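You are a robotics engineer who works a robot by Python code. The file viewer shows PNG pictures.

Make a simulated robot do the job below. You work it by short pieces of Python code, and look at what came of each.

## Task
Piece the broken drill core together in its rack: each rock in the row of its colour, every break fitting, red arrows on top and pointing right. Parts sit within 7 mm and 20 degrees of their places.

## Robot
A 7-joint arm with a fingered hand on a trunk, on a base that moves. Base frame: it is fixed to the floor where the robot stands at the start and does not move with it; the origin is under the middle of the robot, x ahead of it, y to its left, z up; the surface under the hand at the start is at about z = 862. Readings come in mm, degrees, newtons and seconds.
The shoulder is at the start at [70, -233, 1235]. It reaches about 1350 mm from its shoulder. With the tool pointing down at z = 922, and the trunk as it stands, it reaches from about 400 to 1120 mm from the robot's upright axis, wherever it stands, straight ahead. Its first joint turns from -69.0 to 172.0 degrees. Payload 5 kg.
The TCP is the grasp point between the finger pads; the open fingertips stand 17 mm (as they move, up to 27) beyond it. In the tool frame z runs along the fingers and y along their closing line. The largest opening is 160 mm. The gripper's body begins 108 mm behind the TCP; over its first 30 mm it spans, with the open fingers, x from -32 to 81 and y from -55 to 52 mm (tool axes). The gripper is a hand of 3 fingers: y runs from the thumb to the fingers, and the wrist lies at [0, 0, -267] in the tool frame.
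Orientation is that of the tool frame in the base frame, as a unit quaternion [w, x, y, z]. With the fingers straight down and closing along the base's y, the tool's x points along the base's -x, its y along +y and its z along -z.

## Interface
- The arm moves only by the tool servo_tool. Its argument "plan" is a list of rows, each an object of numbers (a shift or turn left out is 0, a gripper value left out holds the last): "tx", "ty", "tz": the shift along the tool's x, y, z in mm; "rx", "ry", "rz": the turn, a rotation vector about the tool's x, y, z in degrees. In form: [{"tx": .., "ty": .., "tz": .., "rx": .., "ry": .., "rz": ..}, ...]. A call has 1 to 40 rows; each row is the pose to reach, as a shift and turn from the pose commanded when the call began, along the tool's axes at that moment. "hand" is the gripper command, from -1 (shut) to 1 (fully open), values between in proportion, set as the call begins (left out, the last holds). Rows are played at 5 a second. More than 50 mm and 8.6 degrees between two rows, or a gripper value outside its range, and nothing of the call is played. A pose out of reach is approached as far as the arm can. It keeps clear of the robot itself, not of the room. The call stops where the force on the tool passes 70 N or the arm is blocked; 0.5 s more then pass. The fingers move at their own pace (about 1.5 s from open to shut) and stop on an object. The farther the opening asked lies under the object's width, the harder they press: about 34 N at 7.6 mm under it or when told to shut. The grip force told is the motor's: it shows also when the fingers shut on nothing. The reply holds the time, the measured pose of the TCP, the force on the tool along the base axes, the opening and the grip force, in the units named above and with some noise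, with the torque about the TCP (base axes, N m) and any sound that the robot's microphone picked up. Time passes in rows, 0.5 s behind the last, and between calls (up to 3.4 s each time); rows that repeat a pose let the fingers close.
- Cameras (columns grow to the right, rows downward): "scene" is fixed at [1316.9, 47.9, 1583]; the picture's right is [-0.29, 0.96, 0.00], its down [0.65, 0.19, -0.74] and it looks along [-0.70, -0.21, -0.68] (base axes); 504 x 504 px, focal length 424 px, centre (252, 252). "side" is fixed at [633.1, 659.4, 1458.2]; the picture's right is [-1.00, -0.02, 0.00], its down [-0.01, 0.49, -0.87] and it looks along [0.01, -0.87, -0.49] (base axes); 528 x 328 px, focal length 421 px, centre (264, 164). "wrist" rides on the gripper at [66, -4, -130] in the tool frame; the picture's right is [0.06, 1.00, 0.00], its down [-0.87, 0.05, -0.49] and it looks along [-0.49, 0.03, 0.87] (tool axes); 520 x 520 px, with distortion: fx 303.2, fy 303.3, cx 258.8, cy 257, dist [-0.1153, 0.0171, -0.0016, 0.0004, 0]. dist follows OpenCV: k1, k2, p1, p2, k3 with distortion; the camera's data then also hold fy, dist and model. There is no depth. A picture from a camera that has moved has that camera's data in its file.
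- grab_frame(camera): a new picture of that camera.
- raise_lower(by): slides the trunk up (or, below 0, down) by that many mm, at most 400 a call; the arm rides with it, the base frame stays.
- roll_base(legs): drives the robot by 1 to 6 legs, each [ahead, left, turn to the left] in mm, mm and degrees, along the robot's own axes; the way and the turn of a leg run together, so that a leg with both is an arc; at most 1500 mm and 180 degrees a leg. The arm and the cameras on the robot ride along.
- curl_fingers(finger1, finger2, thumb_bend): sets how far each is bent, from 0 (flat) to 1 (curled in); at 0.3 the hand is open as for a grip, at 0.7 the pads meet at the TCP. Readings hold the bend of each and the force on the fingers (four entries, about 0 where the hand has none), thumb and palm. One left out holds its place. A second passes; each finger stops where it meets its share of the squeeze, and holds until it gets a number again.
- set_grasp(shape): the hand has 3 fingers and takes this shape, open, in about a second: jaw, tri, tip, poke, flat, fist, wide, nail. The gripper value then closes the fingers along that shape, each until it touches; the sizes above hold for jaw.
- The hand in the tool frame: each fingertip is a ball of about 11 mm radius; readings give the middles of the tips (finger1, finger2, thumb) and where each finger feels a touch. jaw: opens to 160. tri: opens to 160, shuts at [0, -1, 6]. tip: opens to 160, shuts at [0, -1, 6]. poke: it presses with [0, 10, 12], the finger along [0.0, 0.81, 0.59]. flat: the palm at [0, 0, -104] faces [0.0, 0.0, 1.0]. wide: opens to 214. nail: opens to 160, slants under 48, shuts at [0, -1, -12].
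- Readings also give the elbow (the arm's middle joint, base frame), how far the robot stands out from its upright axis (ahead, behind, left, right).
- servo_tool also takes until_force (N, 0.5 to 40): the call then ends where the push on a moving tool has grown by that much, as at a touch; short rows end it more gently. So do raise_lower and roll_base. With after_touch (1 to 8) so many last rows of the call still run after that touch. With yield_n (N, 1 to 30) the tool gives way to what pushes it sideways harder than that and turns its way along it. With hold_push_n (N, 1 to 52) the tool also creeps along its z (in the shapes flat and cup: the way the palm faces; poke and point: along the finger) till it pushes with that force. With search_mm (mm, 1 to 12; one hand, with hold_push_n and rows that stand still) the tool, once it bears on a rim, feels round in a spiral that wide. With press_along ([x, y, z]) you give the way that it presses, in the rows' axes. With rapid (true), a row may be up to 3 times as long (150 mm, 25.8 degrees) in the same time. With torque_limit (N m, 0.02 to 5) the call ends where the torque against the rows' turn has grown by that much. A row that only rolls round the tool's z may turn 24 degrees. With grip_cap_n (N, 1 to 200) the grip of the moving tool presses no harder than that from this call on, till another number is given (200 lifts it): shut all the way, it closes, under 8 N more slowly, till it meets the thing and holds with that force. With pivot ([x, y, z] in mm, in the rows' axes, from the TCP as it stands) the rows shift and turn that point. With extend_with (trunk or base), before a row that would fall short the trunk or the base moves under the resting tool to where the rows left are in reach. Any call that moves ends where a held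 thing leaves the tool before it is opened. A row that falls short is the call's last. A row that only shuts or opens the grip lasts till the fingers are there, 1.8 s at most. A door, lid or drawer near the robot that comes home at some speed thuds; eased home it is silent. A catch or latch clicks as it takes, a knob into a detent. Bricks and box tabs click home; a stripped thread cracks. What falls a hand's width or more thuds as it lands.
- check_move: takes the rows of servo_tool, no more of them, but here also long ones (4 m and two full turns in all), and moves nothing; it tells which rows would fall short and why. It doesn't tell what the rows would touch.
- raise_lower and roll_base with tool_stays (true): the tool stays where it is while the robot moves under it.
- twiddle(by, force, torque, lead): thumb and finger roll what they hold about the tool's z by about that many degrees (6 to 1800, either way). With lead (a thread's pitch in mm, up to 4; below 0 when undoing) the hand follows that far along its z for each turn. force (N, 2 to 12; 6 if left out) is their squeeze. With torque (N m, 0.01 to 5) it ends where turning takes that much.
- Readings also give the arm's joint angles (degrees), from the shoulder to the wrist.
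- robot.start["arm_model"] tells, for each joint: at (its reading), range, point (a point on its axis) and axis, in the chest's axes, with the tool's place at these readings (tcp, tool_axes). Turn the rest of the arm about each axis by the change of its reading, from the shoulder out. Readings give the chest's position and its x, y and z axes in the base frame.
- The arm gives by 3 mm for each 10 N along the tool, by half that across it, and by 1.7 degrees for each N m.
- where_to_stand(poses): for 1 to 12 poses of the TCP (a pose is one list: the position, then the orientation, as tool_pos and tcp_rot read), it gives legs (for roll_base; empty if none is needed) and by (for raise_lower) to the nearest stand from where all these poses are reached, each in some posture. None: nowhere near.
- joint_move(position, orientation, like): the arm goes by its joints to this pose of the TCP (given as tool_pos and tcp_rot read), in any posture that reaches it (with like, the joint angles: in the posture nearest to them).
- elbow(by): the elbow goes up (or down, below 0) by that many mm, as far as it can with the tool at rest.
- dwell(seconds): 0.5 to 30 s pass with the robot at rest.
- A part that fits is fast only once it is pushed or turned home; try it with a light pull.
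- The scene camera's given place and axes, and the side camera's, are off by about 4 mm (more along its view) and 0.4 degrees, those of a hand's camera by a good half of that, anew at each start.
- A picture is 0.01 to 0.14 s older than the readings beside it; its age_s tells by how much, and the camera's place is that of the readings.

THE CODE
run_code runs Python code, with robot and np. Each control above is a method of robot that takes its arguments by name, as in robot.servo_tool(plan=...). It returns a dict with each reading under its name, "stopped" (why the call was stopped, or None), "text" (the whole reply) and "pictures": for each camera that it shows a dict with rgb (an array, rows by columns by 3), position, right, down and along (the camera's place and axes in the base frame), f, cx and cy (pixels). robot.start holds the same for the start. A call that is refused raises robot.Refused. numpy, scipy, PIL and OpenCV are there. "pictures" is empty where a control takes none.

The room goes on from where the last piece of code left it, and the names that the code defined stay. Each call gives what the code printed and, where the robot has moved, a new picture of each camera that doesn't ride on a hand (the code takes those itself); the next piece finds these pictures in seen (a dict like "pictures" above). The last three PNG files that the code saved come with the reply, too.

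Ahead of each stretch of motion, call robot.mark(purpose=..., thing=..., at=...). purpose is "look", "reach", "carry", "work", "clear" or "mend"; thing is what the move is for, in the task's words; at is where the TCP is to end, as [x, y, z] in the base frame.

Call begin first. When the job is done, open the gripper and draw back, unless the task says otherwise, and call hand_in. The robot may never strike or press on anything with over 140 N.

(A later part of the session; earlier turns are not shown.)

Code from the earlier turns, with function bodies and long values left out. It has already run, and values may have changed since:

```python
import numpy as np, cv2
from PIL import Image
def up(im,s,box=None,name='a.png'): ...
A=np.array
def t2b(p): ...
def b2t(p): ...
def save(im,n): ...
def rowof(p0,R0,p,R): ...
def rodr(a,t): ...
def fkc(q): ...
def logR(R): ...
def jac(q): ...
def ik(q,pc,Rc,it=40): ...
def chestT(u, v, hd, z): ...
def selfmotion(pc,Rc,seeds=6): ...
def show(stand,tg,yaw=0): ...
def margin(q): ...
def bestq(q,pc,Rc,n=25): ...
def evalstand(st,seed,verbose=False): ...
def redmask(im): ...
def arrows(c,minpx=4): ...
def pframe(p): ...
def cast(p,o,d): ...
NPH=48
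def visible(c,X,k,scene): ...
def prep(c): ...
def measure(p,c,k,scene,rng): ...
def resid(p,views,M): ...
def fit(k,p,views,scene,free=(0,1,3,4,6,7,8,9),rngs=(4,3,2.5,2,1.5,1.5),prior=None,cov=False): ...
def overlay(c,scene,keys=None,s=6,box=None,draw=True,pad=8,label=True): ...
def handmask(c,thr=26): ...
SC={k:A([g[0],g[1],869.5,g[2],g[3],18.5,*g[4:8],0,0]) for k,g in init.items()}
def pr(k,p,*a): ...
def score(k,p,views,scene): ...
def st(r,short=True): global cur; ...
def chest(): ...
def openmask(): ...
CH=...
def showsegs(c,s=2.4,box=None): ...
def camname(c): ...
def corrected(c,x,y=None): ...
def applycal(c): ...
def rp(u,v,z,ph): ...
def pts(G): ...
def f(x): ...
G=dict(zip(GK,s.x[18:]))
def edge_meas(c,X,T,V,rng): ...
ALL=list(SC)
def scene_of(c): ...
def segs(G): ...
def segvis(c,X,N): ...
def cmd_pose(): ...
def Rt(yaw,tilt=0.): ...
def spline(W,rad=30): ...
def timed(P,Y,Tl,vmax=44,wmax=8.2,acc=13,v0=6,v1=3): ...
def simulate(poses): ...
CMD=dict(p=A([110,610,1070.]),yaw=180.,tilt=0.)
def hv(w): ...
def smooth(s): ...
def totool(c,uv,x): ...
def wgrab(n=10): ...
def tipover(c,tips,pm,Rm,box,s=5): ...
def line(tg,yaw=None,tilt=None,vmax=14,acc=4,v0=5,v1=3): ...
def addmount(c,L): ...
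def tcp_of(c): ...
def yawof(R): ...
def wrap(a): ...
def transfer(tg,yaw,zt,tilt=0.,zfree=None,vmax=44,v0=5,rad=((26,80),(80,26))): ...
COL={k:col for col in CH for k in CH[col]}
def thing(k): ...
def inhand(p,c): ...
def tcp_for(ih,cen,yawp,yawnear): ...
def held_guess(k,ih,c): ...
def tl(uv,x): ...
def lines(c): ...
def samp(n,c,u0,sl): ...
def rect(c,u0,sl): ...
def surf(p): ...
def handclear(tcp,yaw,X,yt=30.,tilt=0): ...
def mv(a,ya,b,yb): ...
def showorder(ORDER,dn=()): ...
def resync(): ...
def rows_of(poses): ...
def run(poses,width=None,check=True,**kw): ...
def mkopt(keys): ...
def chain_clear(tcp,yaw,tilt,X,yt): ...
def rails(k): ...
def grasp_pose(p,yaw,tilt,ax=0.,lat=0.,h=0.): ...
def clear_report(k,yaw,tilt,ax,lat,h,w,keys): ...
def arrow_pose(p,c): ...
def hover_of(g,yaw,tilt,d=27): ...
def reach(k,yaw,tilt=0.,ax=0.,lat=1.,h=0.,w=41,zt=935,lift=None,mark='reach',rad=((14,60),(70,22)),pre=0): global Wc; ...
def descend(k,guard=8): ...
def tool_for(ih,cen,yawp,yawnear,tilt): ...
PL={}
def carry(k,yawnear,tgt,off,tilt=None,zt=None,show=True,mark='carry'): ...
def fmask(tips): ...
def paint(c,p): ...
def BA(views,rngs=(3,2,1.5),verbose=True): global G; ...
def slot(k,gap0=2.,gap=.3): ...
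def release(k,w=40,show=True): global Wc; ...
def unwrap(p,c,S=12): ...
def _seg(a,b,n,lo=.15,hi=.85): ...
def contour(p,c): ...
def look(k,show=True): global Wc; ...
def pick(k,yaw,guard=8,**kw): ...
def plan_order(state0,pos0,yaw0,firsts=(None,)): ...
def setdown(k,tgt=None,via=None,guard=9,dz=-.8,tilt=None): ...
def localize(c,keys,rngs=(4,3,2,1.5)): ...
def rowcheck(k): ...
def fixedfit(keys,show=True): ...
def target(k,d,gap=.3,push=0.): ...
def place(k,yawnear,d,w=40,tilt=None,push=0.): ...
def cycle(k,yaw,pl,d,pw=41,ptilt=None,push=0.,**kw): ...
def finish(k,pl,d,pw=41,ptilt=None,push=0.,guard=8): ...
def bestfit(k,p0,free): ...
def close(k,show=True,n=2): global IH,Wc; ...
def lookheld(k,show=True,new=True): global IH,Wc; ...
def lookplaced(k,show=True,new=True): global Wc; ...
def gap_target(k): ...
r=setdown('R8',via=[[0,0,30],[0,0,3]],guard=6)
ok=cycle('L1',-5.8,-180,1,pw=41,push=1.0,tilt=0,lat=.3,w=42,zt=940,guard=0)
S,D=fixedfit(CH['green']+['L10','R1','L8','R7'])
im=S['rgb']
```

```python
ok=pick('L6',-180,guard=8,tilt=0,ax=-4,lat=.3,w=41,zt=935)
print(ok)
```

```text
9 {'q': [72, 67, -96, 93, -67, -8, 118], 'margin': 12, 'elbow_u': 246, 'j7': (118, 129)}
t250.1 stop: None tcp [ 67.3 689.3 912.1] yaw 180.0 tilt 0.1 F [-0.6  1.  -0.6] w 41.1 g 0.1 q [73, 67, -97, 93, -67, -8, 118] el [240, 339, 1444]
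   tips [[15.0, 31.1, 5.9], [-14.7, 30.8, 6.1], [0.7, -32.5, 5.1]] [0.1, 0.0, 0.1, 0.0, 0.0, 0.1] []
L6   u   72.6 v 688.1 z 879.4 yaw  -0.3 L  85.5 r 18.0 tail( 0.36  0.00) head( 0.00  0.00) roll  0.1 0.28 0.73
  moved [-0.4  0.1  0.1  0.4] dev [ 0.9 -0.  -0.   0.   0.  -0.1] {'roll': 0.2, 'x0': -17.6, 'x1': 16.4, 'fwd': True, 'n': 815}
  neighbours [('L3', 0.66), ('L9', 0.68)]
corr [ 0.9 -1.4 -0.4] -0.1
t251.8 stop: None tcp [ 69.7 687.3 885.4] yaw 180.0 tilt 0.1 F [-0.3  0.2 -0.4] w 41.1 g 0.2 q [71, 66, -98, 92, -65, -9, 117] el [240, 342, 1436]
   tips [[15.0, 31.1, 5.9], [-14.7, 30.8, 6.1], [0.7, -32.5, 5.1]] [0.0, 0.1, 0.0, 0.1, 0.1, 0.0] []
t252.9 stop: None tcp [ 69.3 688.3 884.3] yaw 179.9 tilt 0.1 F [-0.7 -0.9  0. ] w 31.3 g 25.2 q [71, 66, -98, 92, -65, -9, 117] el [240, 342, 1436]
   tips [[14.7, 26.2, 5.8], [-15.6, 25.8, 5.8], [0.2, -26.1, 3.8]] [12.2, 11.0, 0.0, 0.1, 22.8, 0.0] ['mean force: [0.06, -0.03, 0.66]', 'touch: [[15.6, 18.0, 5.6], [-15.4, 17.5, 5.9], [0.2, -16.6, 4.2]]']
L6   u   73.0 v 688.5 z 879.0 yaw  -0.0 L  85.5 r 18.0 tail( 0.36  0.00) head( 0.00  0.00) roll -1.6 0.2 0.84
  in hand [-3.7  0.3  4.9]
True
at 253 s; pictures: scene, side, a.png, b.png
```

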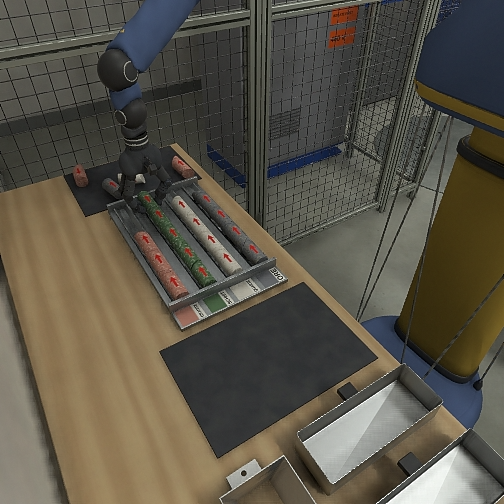

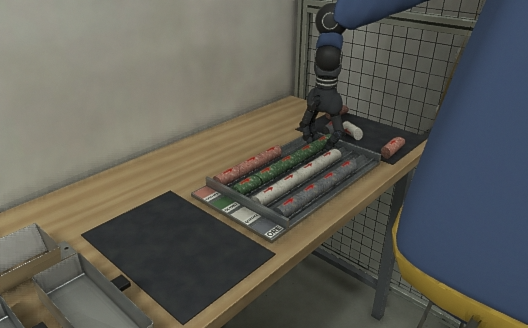

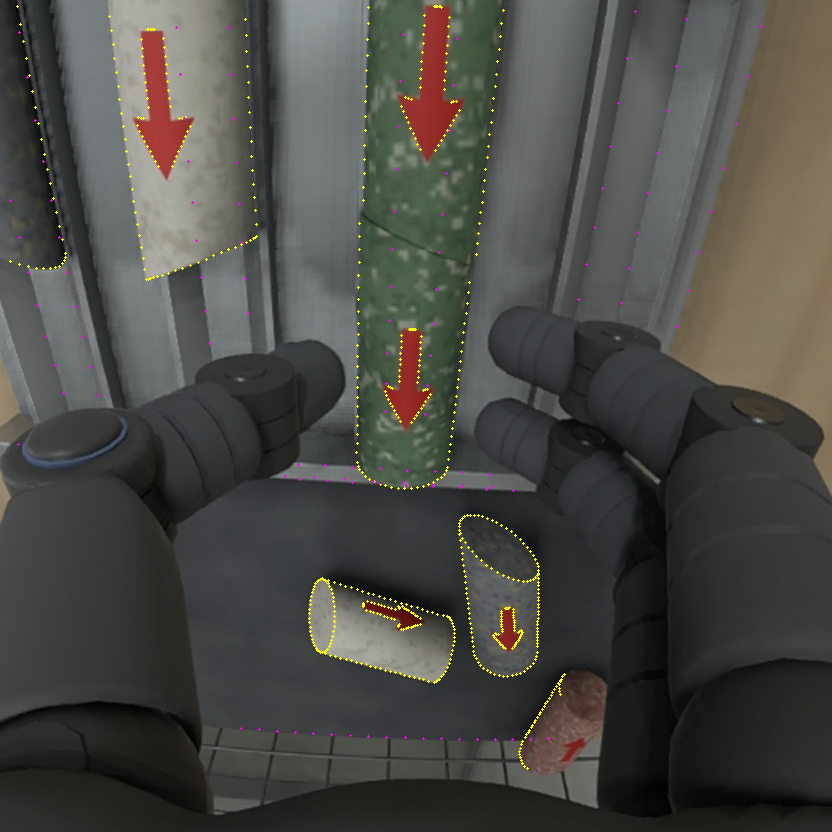

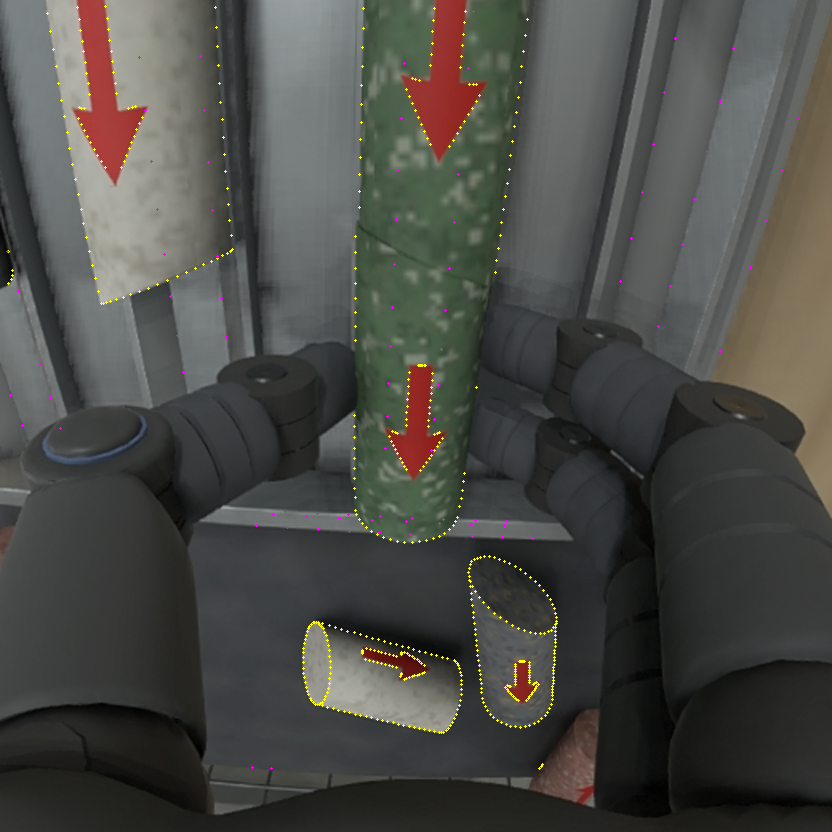

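```python
tg=CMD['p']+[-6.3,0,0]
robot.mark(purpose='work',thing='schist row',at=t2b(tg).tolist())
r=run(line(tg,vmax=1.8,acc=1,v0=1.2,v1=1),until_force=15)
print(r['stopped'],r['ft_force'])
PL['L6']=dict(tgt=SC['L6'][:3]+[-6.3,0,0],tilt=0)
for j in ['L9','L4','R10']: SC[j][0]-={'L9':6.3,'L4':5.3,'R10':4.4}[j]
SC['L6'][0]-=6.3
Wc=wgrab(); addmount(Wc,cur); print(localize(Wc,[j for j in ALL if COL[j]!='green']))
for j in ['L6','L9']:
    p,e=fit(j,SC[j],[Wc],SC,free=(0,1,2,3,10),rngs=(6,4,3,2,1.5)); pr(j,p,e,score(j,p,[Wc],SC)); SC[j]=p
save(showsegs(Wc,1.6),'b.png')
S,D=fixedfit(CH['green'])
```

```text
t254.0 stop: None tcp [ 64.2 686.  884.6] yaw 179.9 tilt 0.3 F [ 4.  -0.6 -0.5] w 31.2 g 25.1 q [71, 66, -97, 92, -65, -9, 118] el [238, 343, 1433]
   tips [[14.7, 26.2, 5.8], [-15.6, 25.8, 5.8], [0.2, -26.1, 3.8]] [12.6, 11.2, 0.1, 0.0, 23.2, 0.0] ['touch: [[15.7, 18.2, 6.9], [-14.9, 18.5, 5.5], [-0.6, -16.4, 3.5]]']
None [-3.1, -2.6, -0.5]
[ 0.28224012 -1.15589196  0.59475906  0.05545473  0.04165308 -0.00403898]
L6   u   68.1 v 688.5 z 879.0 yaw   0.3 L  85.5 r 18.0 tail( 0.36  0.00) head( 0.00  0.00) roll -1.4 0.24 0.77
L9   u  -14.7 v 688.7 z 879.7 yaw   0.3 L  79.6 r 18.0 tail( 0.84  0.00) head( 0.36  0.00) roll -0.4 0.24 0.7
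R8 u -264.7 (model -266.2) score 0.54 | R10 u -195.6 (model -193.5) score 0.52 | L4 u -113.0 (model -105.9) score 0.34 | L9 u -11.4 (model -14.7) score 0.32 | L6 u 68.8 (model 68.1) score 0.48 |
at 254 s; pictures: scene, side, b.png, a.png
```

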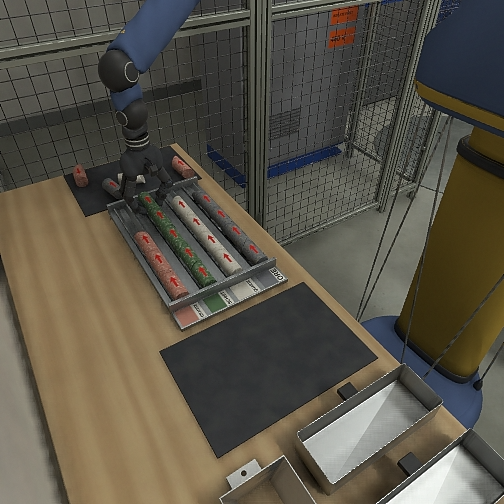

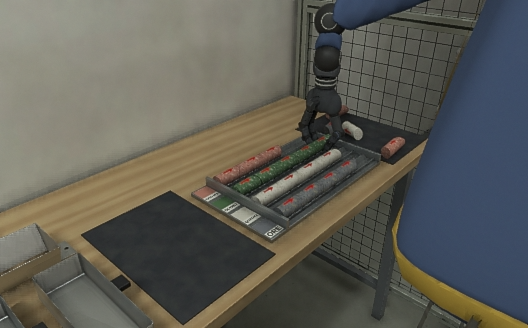

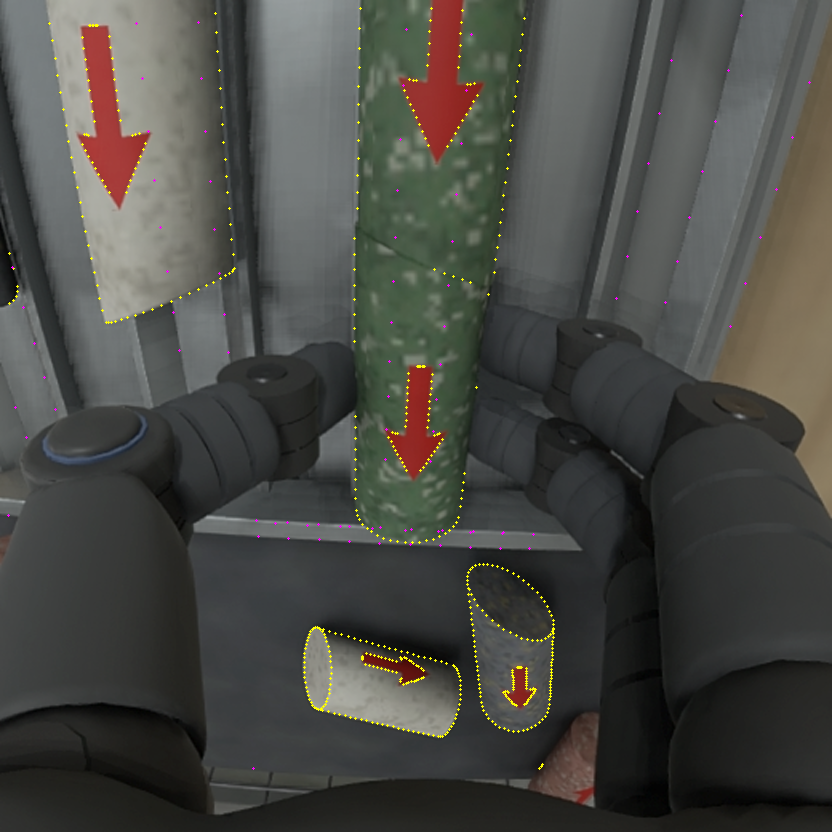

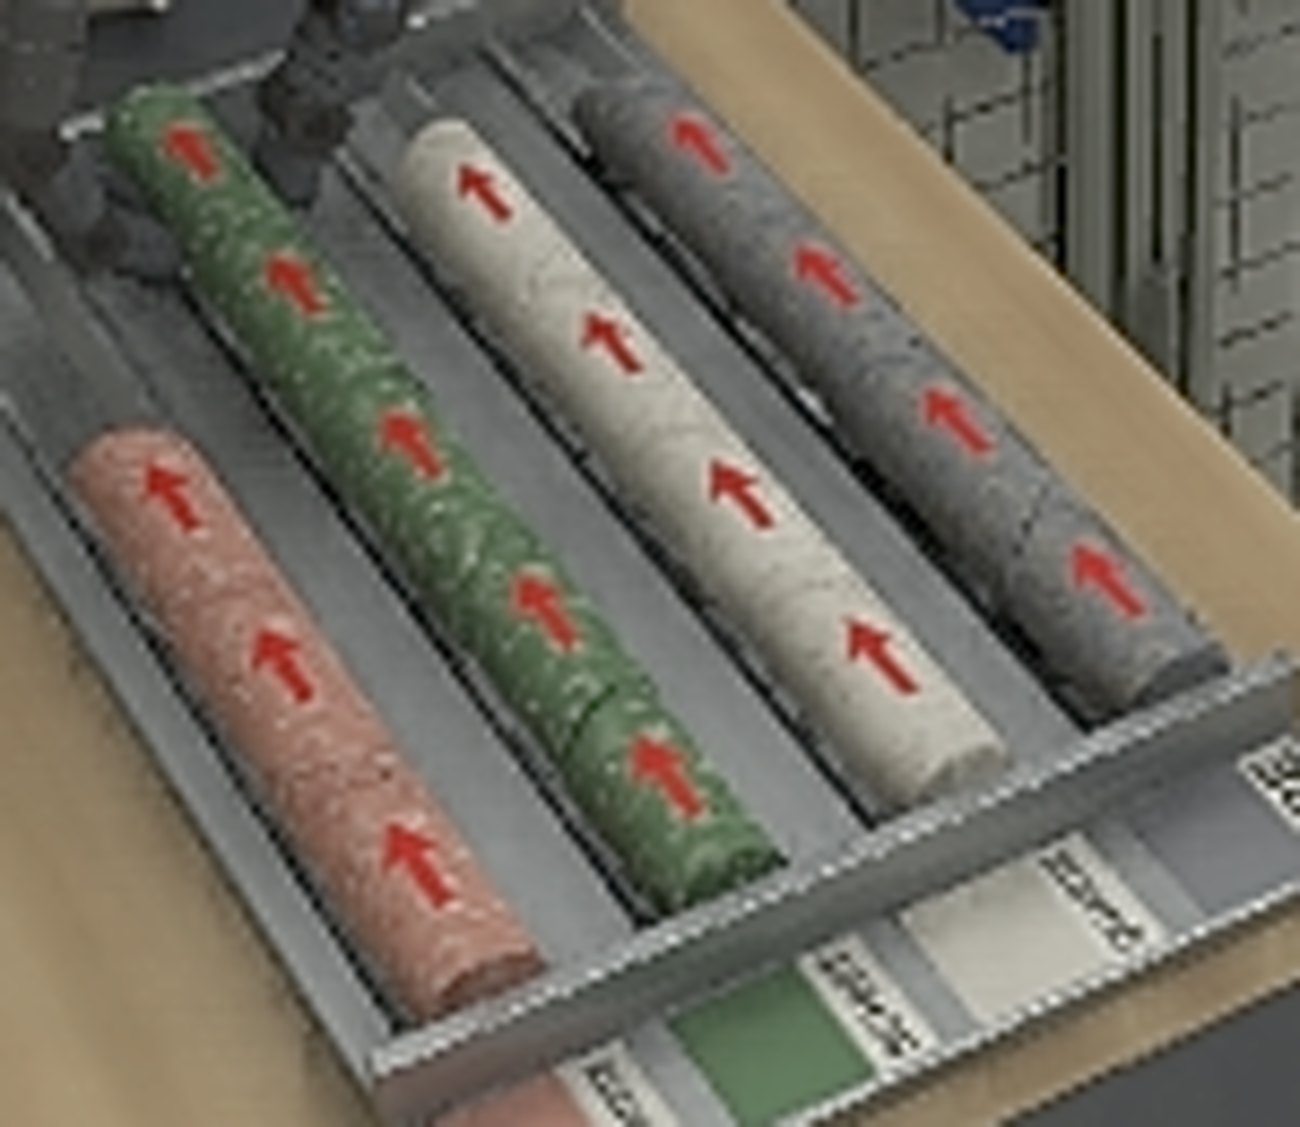

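```python
SC['R10'][0]=-192.3; SC['L4'][0]=-104.6; SC['R8'][0]=-265.9
p,e=fit('R5',SC['R5'],[Wc],SC,free=(0,1,3,10),rngs=(4,3,2,1.5)); pr('R5',p,e,score('R5',p,[Wc],SC))
RHO=11.4; TIP=A([0.3,-32.5,5.0])
def rollpose(p,yaw,th,ph,tip=TIP):
    d=A([np.cos(np.radians(p[3]-90)),np.sin(np.radians(p[3]-90)),0])
    return p[:3]+d*(18*np.radians(ph)+(18+RHO)*np.sin(np.radians(th)))+A([0,0,(18+RHO)*np.cos(np.radians(th))])-b2t(Rt(yaw,0)@tip)
y5=SC['R5'][3]-180
for ph in (0,45,90):
    g=rollpose(SC['R5'],y5,-27.5+55*ph/90,ph); print(g.round(1),[np.round(handclear(g,y5,surf(SC[j]),31.5),1) for j in ('R3','R2','R9')], simulate([(g,y5,0)]))
```

```text
R5   u  237.5 v 682.2 z 871.7 yaw  67.8 L  70.2 r 18.0 tail(-0.36  0.00) head( 0.00  0.00) roll-91.6 0.25 0.79
[194.6 699.7 902.8] [array([-0.4, 34.2]), array([136.1, 121.1]), array([151. , 136.6])] {'q': [77, 69, -105, 81, -63, 0, 36], 'margin': 21, 'elbow_u': 256, 'j7': (36, 36)}
[220.4 689.5 906.1] [array([10.8, 49.4]), array([121.3, 118.7]), array([139.8, 126.8])] {'q': [77, 70, -105, 80, -63, 0, 34], 'margin': 21, 'elbow_u': 263, 'j7': (34, 34)}
[246.2 679.3 902.8] [array([20.4, 63.4]), array([109.8, 121. ]), array([127.5, 120.8])] {'q': [77, 71, -105, 78, -62, 1, 32], 'margin': 22, 'elbow_u': 268, 'j7': (32, 32)}
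at 254 s; pictures: none, as the robot has not moved
```

```python
SC['R5'][:2]=p[:2]; SC['R5'][3]=68.1
def rollpose(p,yaw,th,ph,tilt,tip=TIP):
    d=A([np.cos(np.radians(p[3]-90)),np.sin(np.radians(p[3]-90)),0])
    return p[:3]+d*(18*np.radians(ph)+(18+RHO)*np.sin(np.radians(th)))+A([0,0,(18+RHO)*np.cos(np.radians(th))])-b2t(Rt(yaw,tilt)@tip)
y5=SC['R5'][3]-180
for ph in (0,22,45,68,90):
    tl=-12+12*ph/90; g=rollpose(SC['R5'],y5,-25+50.4*ph/90,ph,tl); print(g.round(1),[np.round(handclear(g,y5,surf(SC[j]),31.5,tl),1) for j in ('R3',)], simulate([(g,y5,tl)]))
PL['L6']['tgt']=SC['L6'][:3].copy()
release('L6',41,show=False)
g0=rollpose(SC['R5'],y5,-25,0,-12)
robot.mark(purpose='mend',thing=thing('R5'),at=t2b(g0).tolist())
poses=transfer(g0+[0,0,10],y5,935,-12,rad=((14,60),(60,14))); sm=simulate(poses); print(len(poses),sm)
cl=[min(min(handclear(q[0],q[1],surf(SC[j]),31.5,q[2])) for j in ('R3','R5','L3')) for q in poses]; print(np.round(cl,1))
assert sm['elbow_u']<340 and min(cl)>5
run(poses); print(look('R5'))
```

```text
[197.6 698.6 910. ] [array([13. , 35.2])] {'q': [75, 73, -103, 79, -56, 11, 32], 'margin': 28, 'elbow_u': 273, 'j7': (32, 32)}
[209.  694.  910.4] [array([14.6, 42.4])] {'q': [76, 73, -103, 79, -58, 8, 32], 'margin': 26, 'elbow_u': 272, 'j7': (32, 32)}
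[221.3 689.1 909.5] [array([16.1, 49.7])] {'q': [76, 72, -104, 79, -60, 6, 32], 'margin': 24, 'elbow_u': 271, 'j7': (32, 32)}
[233.8 684.1 907. ] [array([18. , 56.5])] {'q': [77, 72, -104, 79, -61, 3, 32], 'margin': 23, 'elbow_u': 269, 'j7': (32, 32)}
[245.4 679.4 903.2] [array([20.4, 63.3])] {'q': [77, 71, -105, 78, -62, 1, 32], 'margin': 22, 'elbow_u': 268, 'j7': (32, 32)}
t255.3 stop: None tcp [ 62.4 686.9 884.6] yaw 179.9 tilt 0.1 F [0.5 0.  0. ] w 40.5 g 0.0 q [71, 66, -97, 92, -65, -9, 118] el [236, 342, 1434]
   tips [[15.3, 30.6, 5.6], [-15.1, 31.0, 6.0], [-0.1, -31.7, 5.1]] [0.1, 0.1, 0.0, 0.0, 0.0, 0.1] ['mean force: [-1.14, -1.09, 0.22]']
L6   u   67.6 v 688.3 z 879.3 yaw   0.3 L  85.5 r 18.0 tail( 0.36  0.00) head( 0.00  0.00) roll -0.1 0.33 0.74
  off target [-0.5 -0.2  0.3] off slot [-1.  -0.2] dev [ 0.   0.5  0.3  0.1  0.1 -0.1]
13 {'q': [75, 73, -101, 80, -58, 10, 32], 'margin': 16, 'elbow_u': 278, 'j7': (32, 119)}
[24.2 32.  52.2 62.6 56.6 51.4 46.8 42.6 38.5 30.4 23.2 16.1  9.3]
t258.3 stop: None tcp [197.5 699.5 918.8] yaw -112.0 tilt 12.0 F [-0.3 -0.1  0. ] w 40.9 g 0.0 q [75, 73, -101, 80, -57, 10, 32] el [267, 283, 1468]
   tips [[15.3, 30.6, 5.6], [-15.1, 31.0, 6.0], [-0.1, -31.7, 5.1]] [0.0, 0.0, 0.1, 0.1, 0.1, 0.0] []
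R5   u  237.3 v 682.5 z 871.7 yaw  68.5 L  70.2 r 18.0 tail(-0.36  0.00) head( 0.00  0.00) roll-89.6 0.19 0.8
  moved [-0.2  0.2  0.4  0.4] dev [ 0.5  0.2  0.4 -0.1 -0.   0. ] None
  neighbours [('R3', 0.86)]
False
at 258 s; pictures: scene, side, a.png
```

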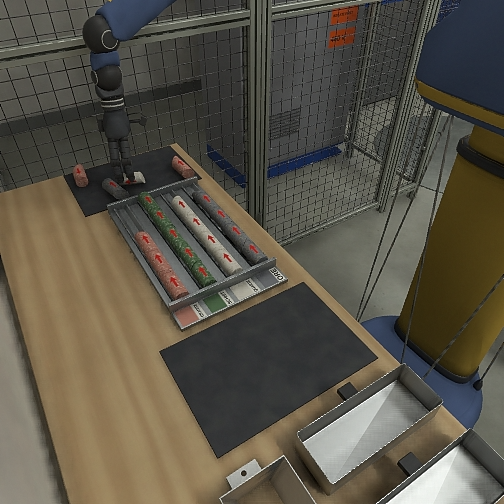

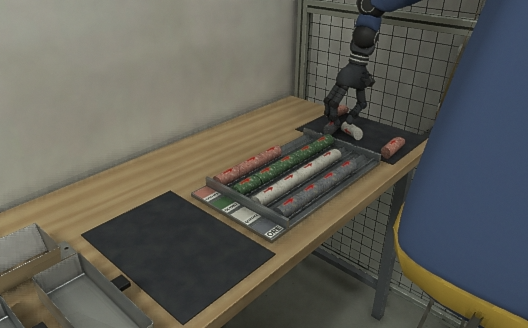

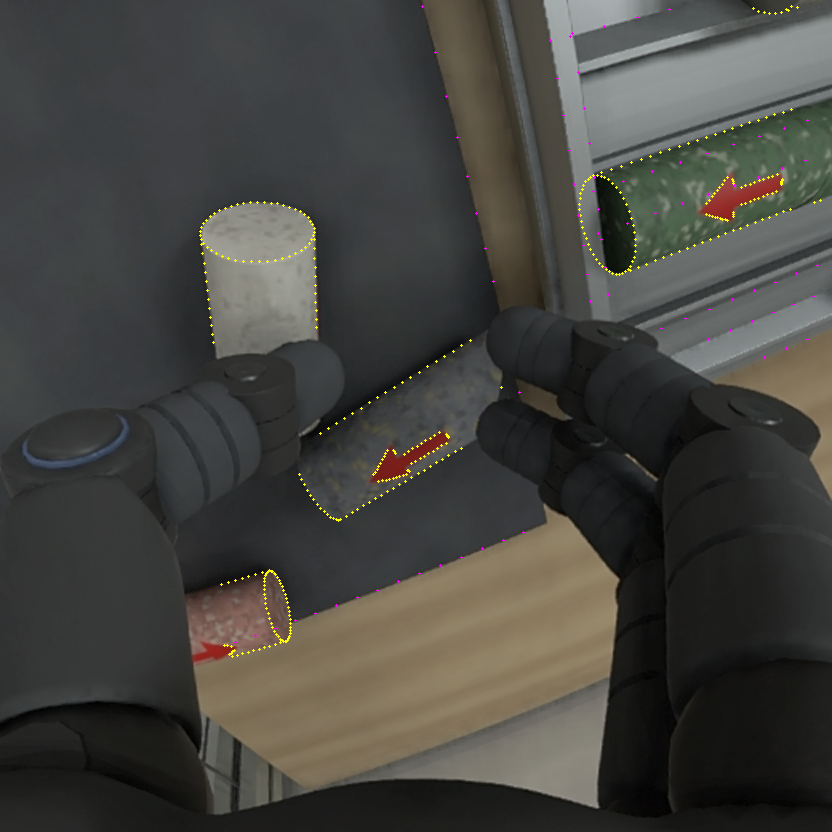

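```python
SC['R5'][:2]=[237.3,682.5]; SC['R5'][3]=68.4; P5=SC['R5'].copy()
TIP=A([0.1,-31.9,5.1]); y5=CMD['yaw']
g0=rollpose(P5,y5,-25,0,-12,TIP); pt,R=tcp_of(Wc); print(g0.round(1),b2t(pt).round(1),CMD['p'].round(1))
tg=CMD['p']+(g0-b2t(pt))*[1,1,0]; tg[2]=g0[2]-3.5
r=run(line(tg,vmax=2.5,acc=1,v0=2.5,v1=1.5),until_force=3)
print(r['stopped'],r['ft_force'])
Wc=wgrab(); addmount(Wc,cur); print(localize(Wc,[j for j in ALL if j!='R5']).round(1))
p,e=fit('R5',SC['R5'],[Wc],SC,free=(0,1,3,10),rngs=(6,4,3,2,1.5)); pr('R5',p,e,score('R5',p,[Wc],SC))
pt,R=tcp_of(Wc); tc=b2t(pt+R@A(cur['fingertips'][2])); d5=A([np.cos(np.radians(P5[3]-90)),np.sin(np.radians(P5[3]-90)),0]); w=tc-p[:3]
print('thumb rel',(w@d5).round(1),w[2].round(1),'dist',np.hypot(w@d5,w[2]).round(1),'theta',np.degrees(np.arctan2(w@d5,w[2])).round(1))
save(showsegs(Wc,1.6),'a.png')
```

```text
[197.8 698.4 910. ] [197.4 700.3 919.1] [197.6 698.6 920. ]
t260.3 stop: stopped in row 6: the force on the tool changed by as much as was asked; the commanded pose now lies on the row's line, as far along as the tool got tcp [196.5 695.9 910. ] yaw -112.0 tilt 12.1 F [-1.1 -0.3  3.5] w 39.8 g 0.0 q [74, 73, -101, 80, -56, 10, 32] el [269, 283, 1463]
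   tips [[15.3, 30.6, 5.6], [-15.1, 31.0, 6.0], [0.4, -30.7, 4.6]] [0.0, 0.0, 0.0, 0.0, 3.3, 0.0] ['touch: [-, -, [-2.6, -38.2, 15.5]]', "stopped in row 6: the force on the tool changed by as much as was asked; the commanded pose now lies on the row's line, as far along as the tool got"]
resync {'p': array([197.5447609 , 697.13839049, 908.58333333]), 'yaw': np.float64(-111.86479727784419), 'tilt': np.float64(-11.97111821406217), 'pitch': np.float64(0.0011994288510682753)}
stopped in row 6: the force on the tool changed by as much as was asked; the commanded pose now lies on the row's line, as far along as the tool got [0.5, 1.0, 3.5]
[-0.1 -0.2 -0.4 -0.1 -0.   0.1]
R5   u  238.3 v 682.1 z 871.7 yaw  68.3 L  70.2 r 18.0 tail(-0.36  0.00) head( 0.00  0.00) roll-88.0 0.24 0.78
thumb rel -14.9 26.3 dist 30.2 theta -29.5
at 260 s; pictures: scene, side, a.png
```

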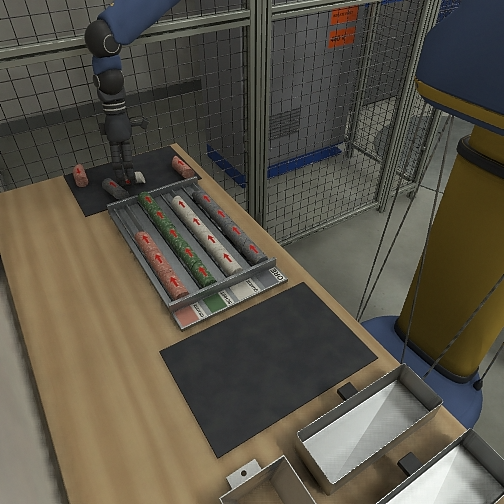

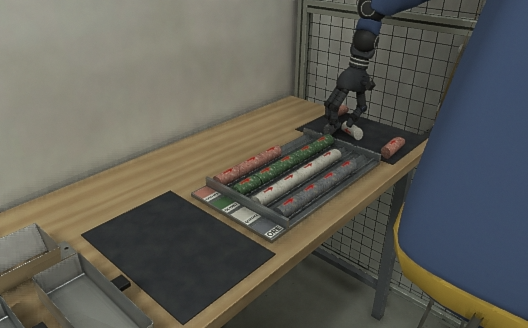

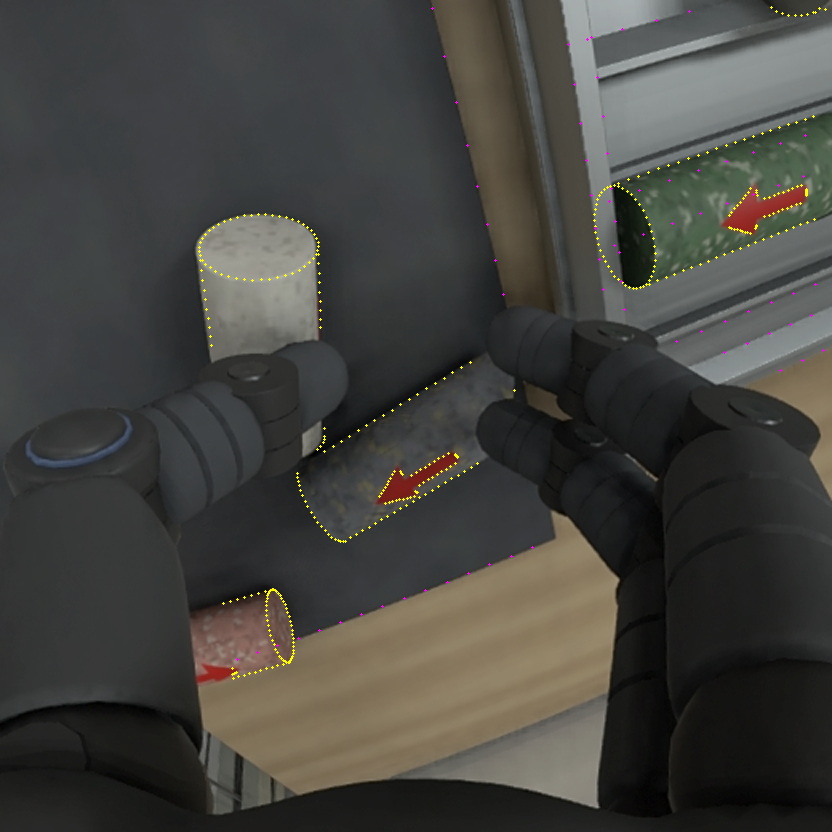

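```python
PH=86; th0=-28; dth=(18*PH-RHO*12)/(18+RHO)
s=np.linspace(0,1,60); base=rollpose(P5,y5,th0,0,-12,TIP)
P=A([CMD['p']+rollpose(P5,y5,th0+dth*x,PH*x,-12+12*x,TIP)-base for x in s])
poses=timed(P,np.full(60,CMD['yaw']),CMD['tilt']*(1-s),vmax=4.6,acc=1.6,v0=1.5,v1=1.5); print(len(poses),(P[-1]-P[0]).round(1))
robot.mark(purpose='mend',thing=thing('R5'),at=t2b(P[-1]).tolist())
r=run(poses,hold_push_n=4); resync()
Wc=wgrab(); addmount(Wc,cur); print(localize(Wc,[j for j in ALL if j!='R5']).round(1))
q=P5.copy(); q[:3]+=d5*28.3; q[10]=0
p,e,s_=bestfit('R5',q,(0,1,3,10)); pr('R5',p,e,s_); print(arrow_pose(p,Wc))
pt,R=tcp_of(Wc); tc=b2t(pt+R@A(cur['fingertips'][2])); w=tc-p[:3]
print('travel',((p[:3]-P5[:3])@d5).round(1),'thumb rel',(w@d5).round(1),w[2].round(1),'dist',np.hypot(w@d5,w[2]).round(1),'theta',np.degrees(np.arctan2(w@d5,w[2])).round(1))
SC['R5']=p
save(showsegs(Wc,1.6),'a.png')
```

```text
13 [ 45.7 -18.1  -4.9]
t263.2 stop: None tcp [241.6 678.8 900.9] yaw -111.7 tilt 0.3 F [ 0.5 -0.4 -0.2] w 40.5 g 0.0 q [75, 72, -103, 79, -62, 0, 32] el [265, 297, 1467]
   tips [[15.3, 30.6, 5.6], [-15.1, 31.0, 6.0], [0.2, -31.7, 5.9]] [0.0, 0.1, 0.0, 0.1, 0.0, 0.1] []
resync {'p': array([243.16635774, 678.9309695 , 901.        ]), 'yaw': np.float64(-111.86768242484186), 'tilt': np.float64(-0.0014420594167531382), 'pitch': np.float64(0.012386950361611028)}
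Traceback (most recent call last):
  File "code59", line 16, in localize
    m=measure(SC[k],c,k,SC,rg)
  File "code10", line 42, in measure
    prep(c); X,T,V,K=contour(p,c); V=V&visible(c,X,k,scene); idx=np.nonzero(V)[0]
                     ~~~~~~~^^^^^
  File "code50", line 12, in contour
    X,T,V,K=_contour0(p,c); cen,R=pframe(p); o=(c['position']-cen)@R; d=o-ARP; D=np.linalg.norm(d,axis=1)
            ~~~~~~~~~^^^^^
  File "code10", line 21, in contour
    P.append(np.stack([x0+a*y+b*z,y,z],1)); T.append(np.stack([-a*z+b*y,-z,y],1)/r)
             ~~~~~~~~^^^^^^^^^^^^^^^^^^^^
numpy.exceptions.AxisError: axis 1 is out of bounds for array of dimension 1
at 263 s; pictures: scene, side
```

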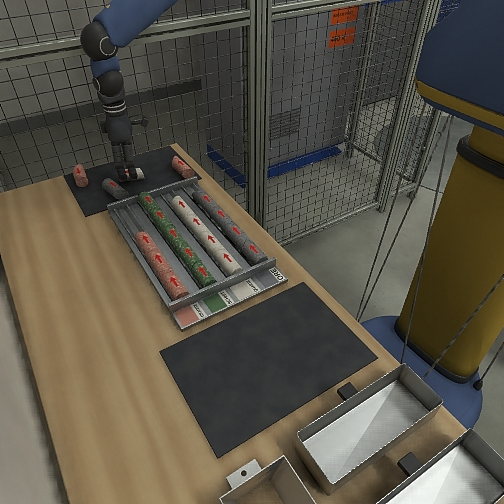

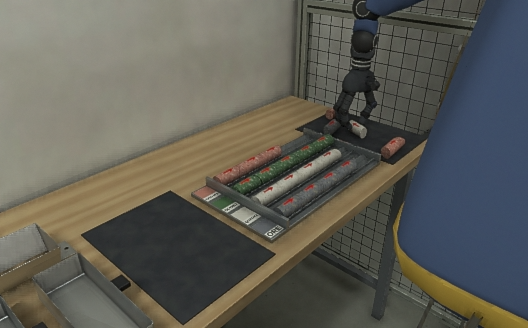

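```python
import linecache
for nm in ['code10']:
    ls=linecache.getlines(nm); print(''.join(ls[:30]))
import types
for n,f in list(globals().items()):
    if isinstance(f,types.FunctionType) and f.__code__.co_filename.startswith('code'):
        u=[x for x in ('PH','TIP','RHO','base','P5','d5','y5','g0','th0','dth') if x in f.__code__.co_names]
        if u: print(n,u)
save(np.array(Image.fromarray(Wc['rgb']).resize((1040,1040),Image.LANCZOS)),'a.png')
```

```text
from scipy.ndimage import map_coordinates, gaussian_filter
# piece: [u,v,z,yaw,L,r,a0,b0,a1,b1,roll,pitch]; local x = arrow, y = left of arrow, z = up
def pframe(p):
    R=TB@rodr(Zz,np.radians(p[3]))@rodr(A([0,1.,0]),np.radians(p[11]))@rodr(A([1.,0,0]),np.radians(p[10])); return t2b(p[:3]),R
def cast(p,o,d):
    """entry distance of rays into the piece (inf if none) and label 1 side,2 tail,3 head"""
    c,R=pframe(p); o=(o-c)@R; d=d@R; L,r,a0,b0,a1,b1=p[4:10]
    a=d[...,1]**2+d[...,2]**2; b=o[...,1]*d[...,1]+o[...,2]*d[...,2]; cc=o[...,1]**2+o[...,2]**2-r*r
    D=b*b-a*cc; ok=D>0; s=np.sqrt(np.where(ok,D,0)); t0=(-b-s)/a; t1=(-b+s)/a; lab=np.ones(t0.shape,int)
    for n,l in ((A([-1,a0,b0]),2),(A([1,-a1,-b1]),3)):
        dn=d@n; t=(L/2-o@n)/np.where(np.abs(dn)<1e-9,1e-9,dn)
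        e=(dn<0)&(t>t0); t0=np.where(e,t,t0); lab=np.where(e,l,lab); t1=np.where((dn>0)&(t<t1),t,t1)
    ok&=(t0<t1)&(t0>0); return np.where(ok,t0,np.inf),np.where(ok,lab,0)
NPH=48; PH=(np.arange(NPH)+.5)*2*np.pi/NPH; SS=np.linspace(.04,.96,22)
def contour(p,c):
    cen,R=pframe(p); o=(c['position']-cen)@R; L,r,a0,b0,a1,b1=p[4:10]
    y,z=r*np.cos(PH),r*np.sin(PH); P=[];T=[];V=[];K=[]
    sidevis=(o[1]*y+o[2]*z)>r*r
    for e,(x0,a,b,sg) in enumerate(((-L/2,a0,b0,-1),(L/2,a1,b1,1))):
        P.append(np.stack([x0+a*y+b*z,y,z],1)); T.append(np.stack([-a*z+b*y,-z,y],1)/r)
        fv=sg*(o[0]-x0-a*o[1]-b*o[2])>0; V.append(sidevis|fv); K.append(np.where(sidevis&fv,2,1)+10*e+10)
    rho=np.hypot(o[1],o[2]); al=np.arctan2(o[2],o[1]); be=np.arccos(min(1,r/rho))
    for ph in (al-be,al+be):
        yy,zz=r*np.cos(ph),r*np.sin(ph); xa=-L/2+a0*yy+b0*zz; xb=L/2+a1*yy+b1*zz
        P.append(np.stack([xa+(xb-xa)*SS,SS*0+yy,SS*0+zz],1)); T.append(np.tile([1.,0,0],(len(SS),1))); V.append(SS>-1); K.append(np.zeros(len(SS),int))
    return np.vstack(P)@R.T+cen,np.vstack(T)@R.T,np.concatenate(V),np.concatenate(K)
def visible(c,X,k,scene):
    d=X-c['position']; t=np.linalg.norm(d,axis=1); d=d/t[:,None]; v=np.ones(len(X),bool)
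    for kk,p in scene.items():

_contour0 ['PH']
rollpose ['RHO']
at 263 s; pictures: a.png
```

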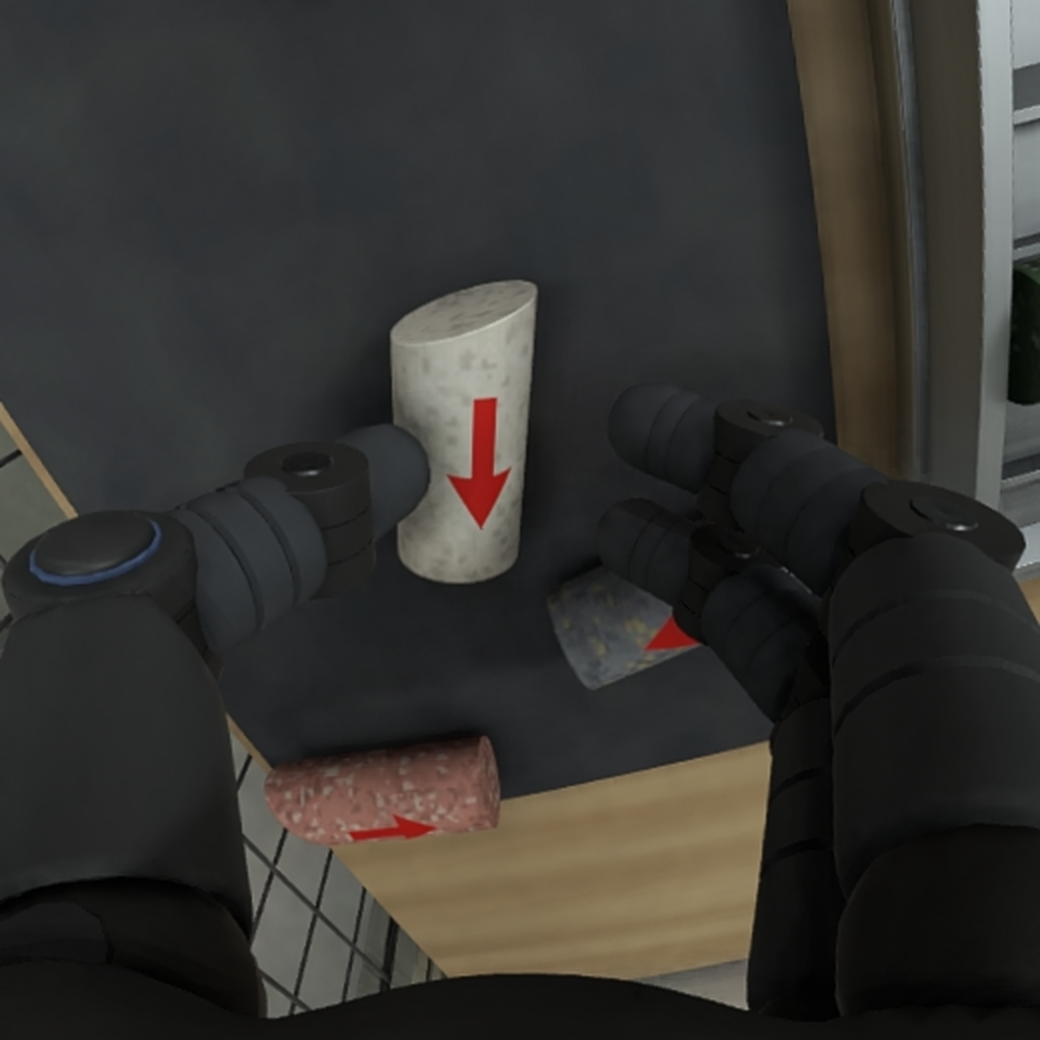

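```python
PH=(np.arange(NPH)+.5)*2*np.pi/NPH
Wc=wgrab(); addmount(Wc,cur); print(localize(Wc,[j for j in ALL if j!='R5']).round(1))
best=None
for tr in (20,24,28):
    q=P5.copy(); q[:3]+=d5*tr; q[10]=-90+np.degrees(tr/18)
    p,e,s_=bestfit('R5',q,(0,1,3,10)); pr('R5',p,e,s_)
    if best is None or s_>best[0]: best=(s_,p)
p=best[1]; print(arrow_pose(p,Wc))
pt,R=tcp_of(Wc); tc=b2t(pt+R@A(cur['fingertips'][2])); w=tc-p[:3]
print('travel',((p[:3]-P5[:3])@d5).round(1),'thumb rel',(w@d5).round(1),w[2].round(1),'dist',np.hypot(w@d5,w[2]).round(1),'theta',np.degrees(np.arctan2(w@d5,w[2])).round(1))
SC['R5']=p
save(showsegs(Wc,1.6),'a.png')
```

```text
[-0.1  0.4  0.9 -0.1  0.   0. ]
R5   u  257.5 v 674.3 z 871.7 yaw  68.3 L  70.2 r 18.0 tail(-0.36  0.00) head( 0.00  0.00) roll-22.6 0.24 0.89
R5   u  257.5 v 674.3 z 871.7 yaw  68.3 L  70.2 r 18.0 tail(-0.36  0.00) head( 0.00  0.00) roll-22.6 0.24 0.89
R5   u  265.7 v 673.2 z 871.7 yaw  74.3 L  70.2 r 18.0 tail(-0.36  0.00) head( 0.00  0.00) roll  4.2 0.27 0.2
{'roll': -22.2, 'x0': -17.4, 'x1': 16.4, 'fwd': True, 'n': 783}
travel 21.8 thumb rel 16.1 23.7 dist 28.6 theta 34.2
at 263 s; pictures: a.png
```

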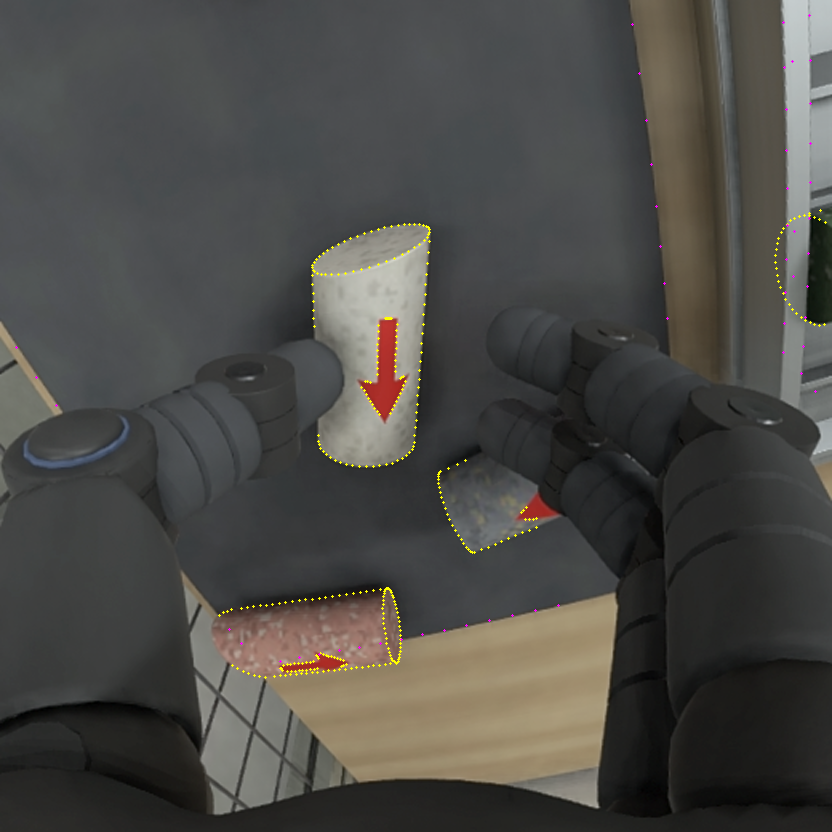

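```python
P6=SC['R5'].copy(); off=CMD['p']-b2t(tcp_of(Wc)[0]); print(off.round(1))
g1=rollpose(P6,y5,-8,0,0,TIP)+off*[.5,.5,0]
robot.mark(purpose='mend',thing=thing('R5'),at=t2b(g1).tolist())
a=CMD['p']; zt=g1[2]+5.5
P=spline([a,[a[0],a[1],zt],[g1[0],g1[1],zt],g1+[0,0,-4]],((5,5),(4,3)))
poses=timed(P,np.full(len(P),CMD['yaw']),np.zeros(len(P)),vmax=5,acc=1.3,v0=3.5,v1=1.2)
print([round(float(handclear(q[0],q[1],surf(SC['R5']),31.7,0)[1]),1) for q in poses])
r=run(poses,until_force=3)
Wc=wgrab(); addmount(Wc,cur); print(localize(Wc,[j for j in ALL if j!='R5']).round(1))
p,e,s_=bestfit('R5',P6,(0,1,3,10)); pr('R5',p,e,s_)
pt,R=tcp_of(Wc); tc=b2t(pt+R@A(cur['fingertips'][2])); w=tc-p[:3]
print('thumb rel',(w@d5).round(1),w[2].round(1),'dist',np.hypot(w@d5,w[2]).round(1),'theta',np.degrees(np.arctan2(w@d5,w[2])).round(1))
thn=np.degrees(np.arctan2(w@d5,w[2]))
if r['stopped'] and r['finger forces'][4]>1.5 and abs(thn+8)<8 and s_>.5:
    dphi=-p[10]+2.5; s=np.linspace(0,1,40); base=rollpose(p,y5,thn,0,0,TIP)
    P=A([CMD['p']+rollpose(p,y5,thn+dphi*18/29.4*x,dphi*x,0,TIP)-base for x in s])
    poses=timed(P,np.full(40,CMD['yaw']),np.zeros(40),vmax=3.6,acc=1.6,v0=1.5,v1=1.5); print(len(poses),(P[-1]-P[0]).round(1))
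    robot.mark(purpose='mend',thing=thing('R5'),at=t2b(P[-1]).tolist())
    r=run(poses,hold_push_n=3.5); resync()
    Wc=wgrab(); addmount(Wc,cur); print(localize(Wc,[j for j in ALL if j!='R5']).round(1))
    q=P6.copy(); q[:3]+=d5*7; q[10]=0
    p,e,s_=bestfit('R5',q,(0,1,3,10)); pr('R5',p,e,s_); print(arrow_pose(p,Wc))
SC['R5']=p
save(showsegs(Wc,1.6),'a.png')
```

```text
[ 0.4 -0.4 -0.3]
[2.7, 6.4, 6.8, 5.6, 4.9, 4.6, 2.3, -0.7, -3.0, -4.4]
t265.6 stop: stopped in row 9: the force on the tool changed by as much as was asked; the commanded pose now lies on the row's line, as far along as the tool got tcp [223.9 687.2 907.8] yaw -111.9 tilt 0.2 F [-0.3 -0.3  0.9] w 40.2 g 0.1 q [75, 71, -102, 80, -64, 0, 34] el [259, 301, 1464]
   tips [[15.3, 30.6, 5.6], [-15.1, 31.0, 6.0], [0.2, -31.7, 5.9]] [0.0, 0.0, 0.0, 0.0, 0.7, 0.0] ['touch: [-, -, [-4.4, -36.6, 19.0]]', "stopped in row 9: the force on the tool changed by as much as was asked; the commanded pose now lies on the row's line, as far along as the tool got"]
resync {'p': array([224.13032879, 687.51821079, 908.        ]), 'yaw': np.float64(-111.86479857159895), 'tilt': np.float64(0.001442037204570614), 'pitch': np.float64(-0.0028379136599384585)}
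[-1.1 -0.8 -0.  -0.1  0.   0.1]
R5   u  257.5 v 674.7 z 871.7 yaw  68.3 L  70.2 r 18.0 tail(-0.36  0.00) head( 0.00  0.00) roll-22.6 0.25 0.88
thumb rel -4.1 30.3 dist 30.6 theta -7.7
at 266 s; pictures: scene, side, a.png
```

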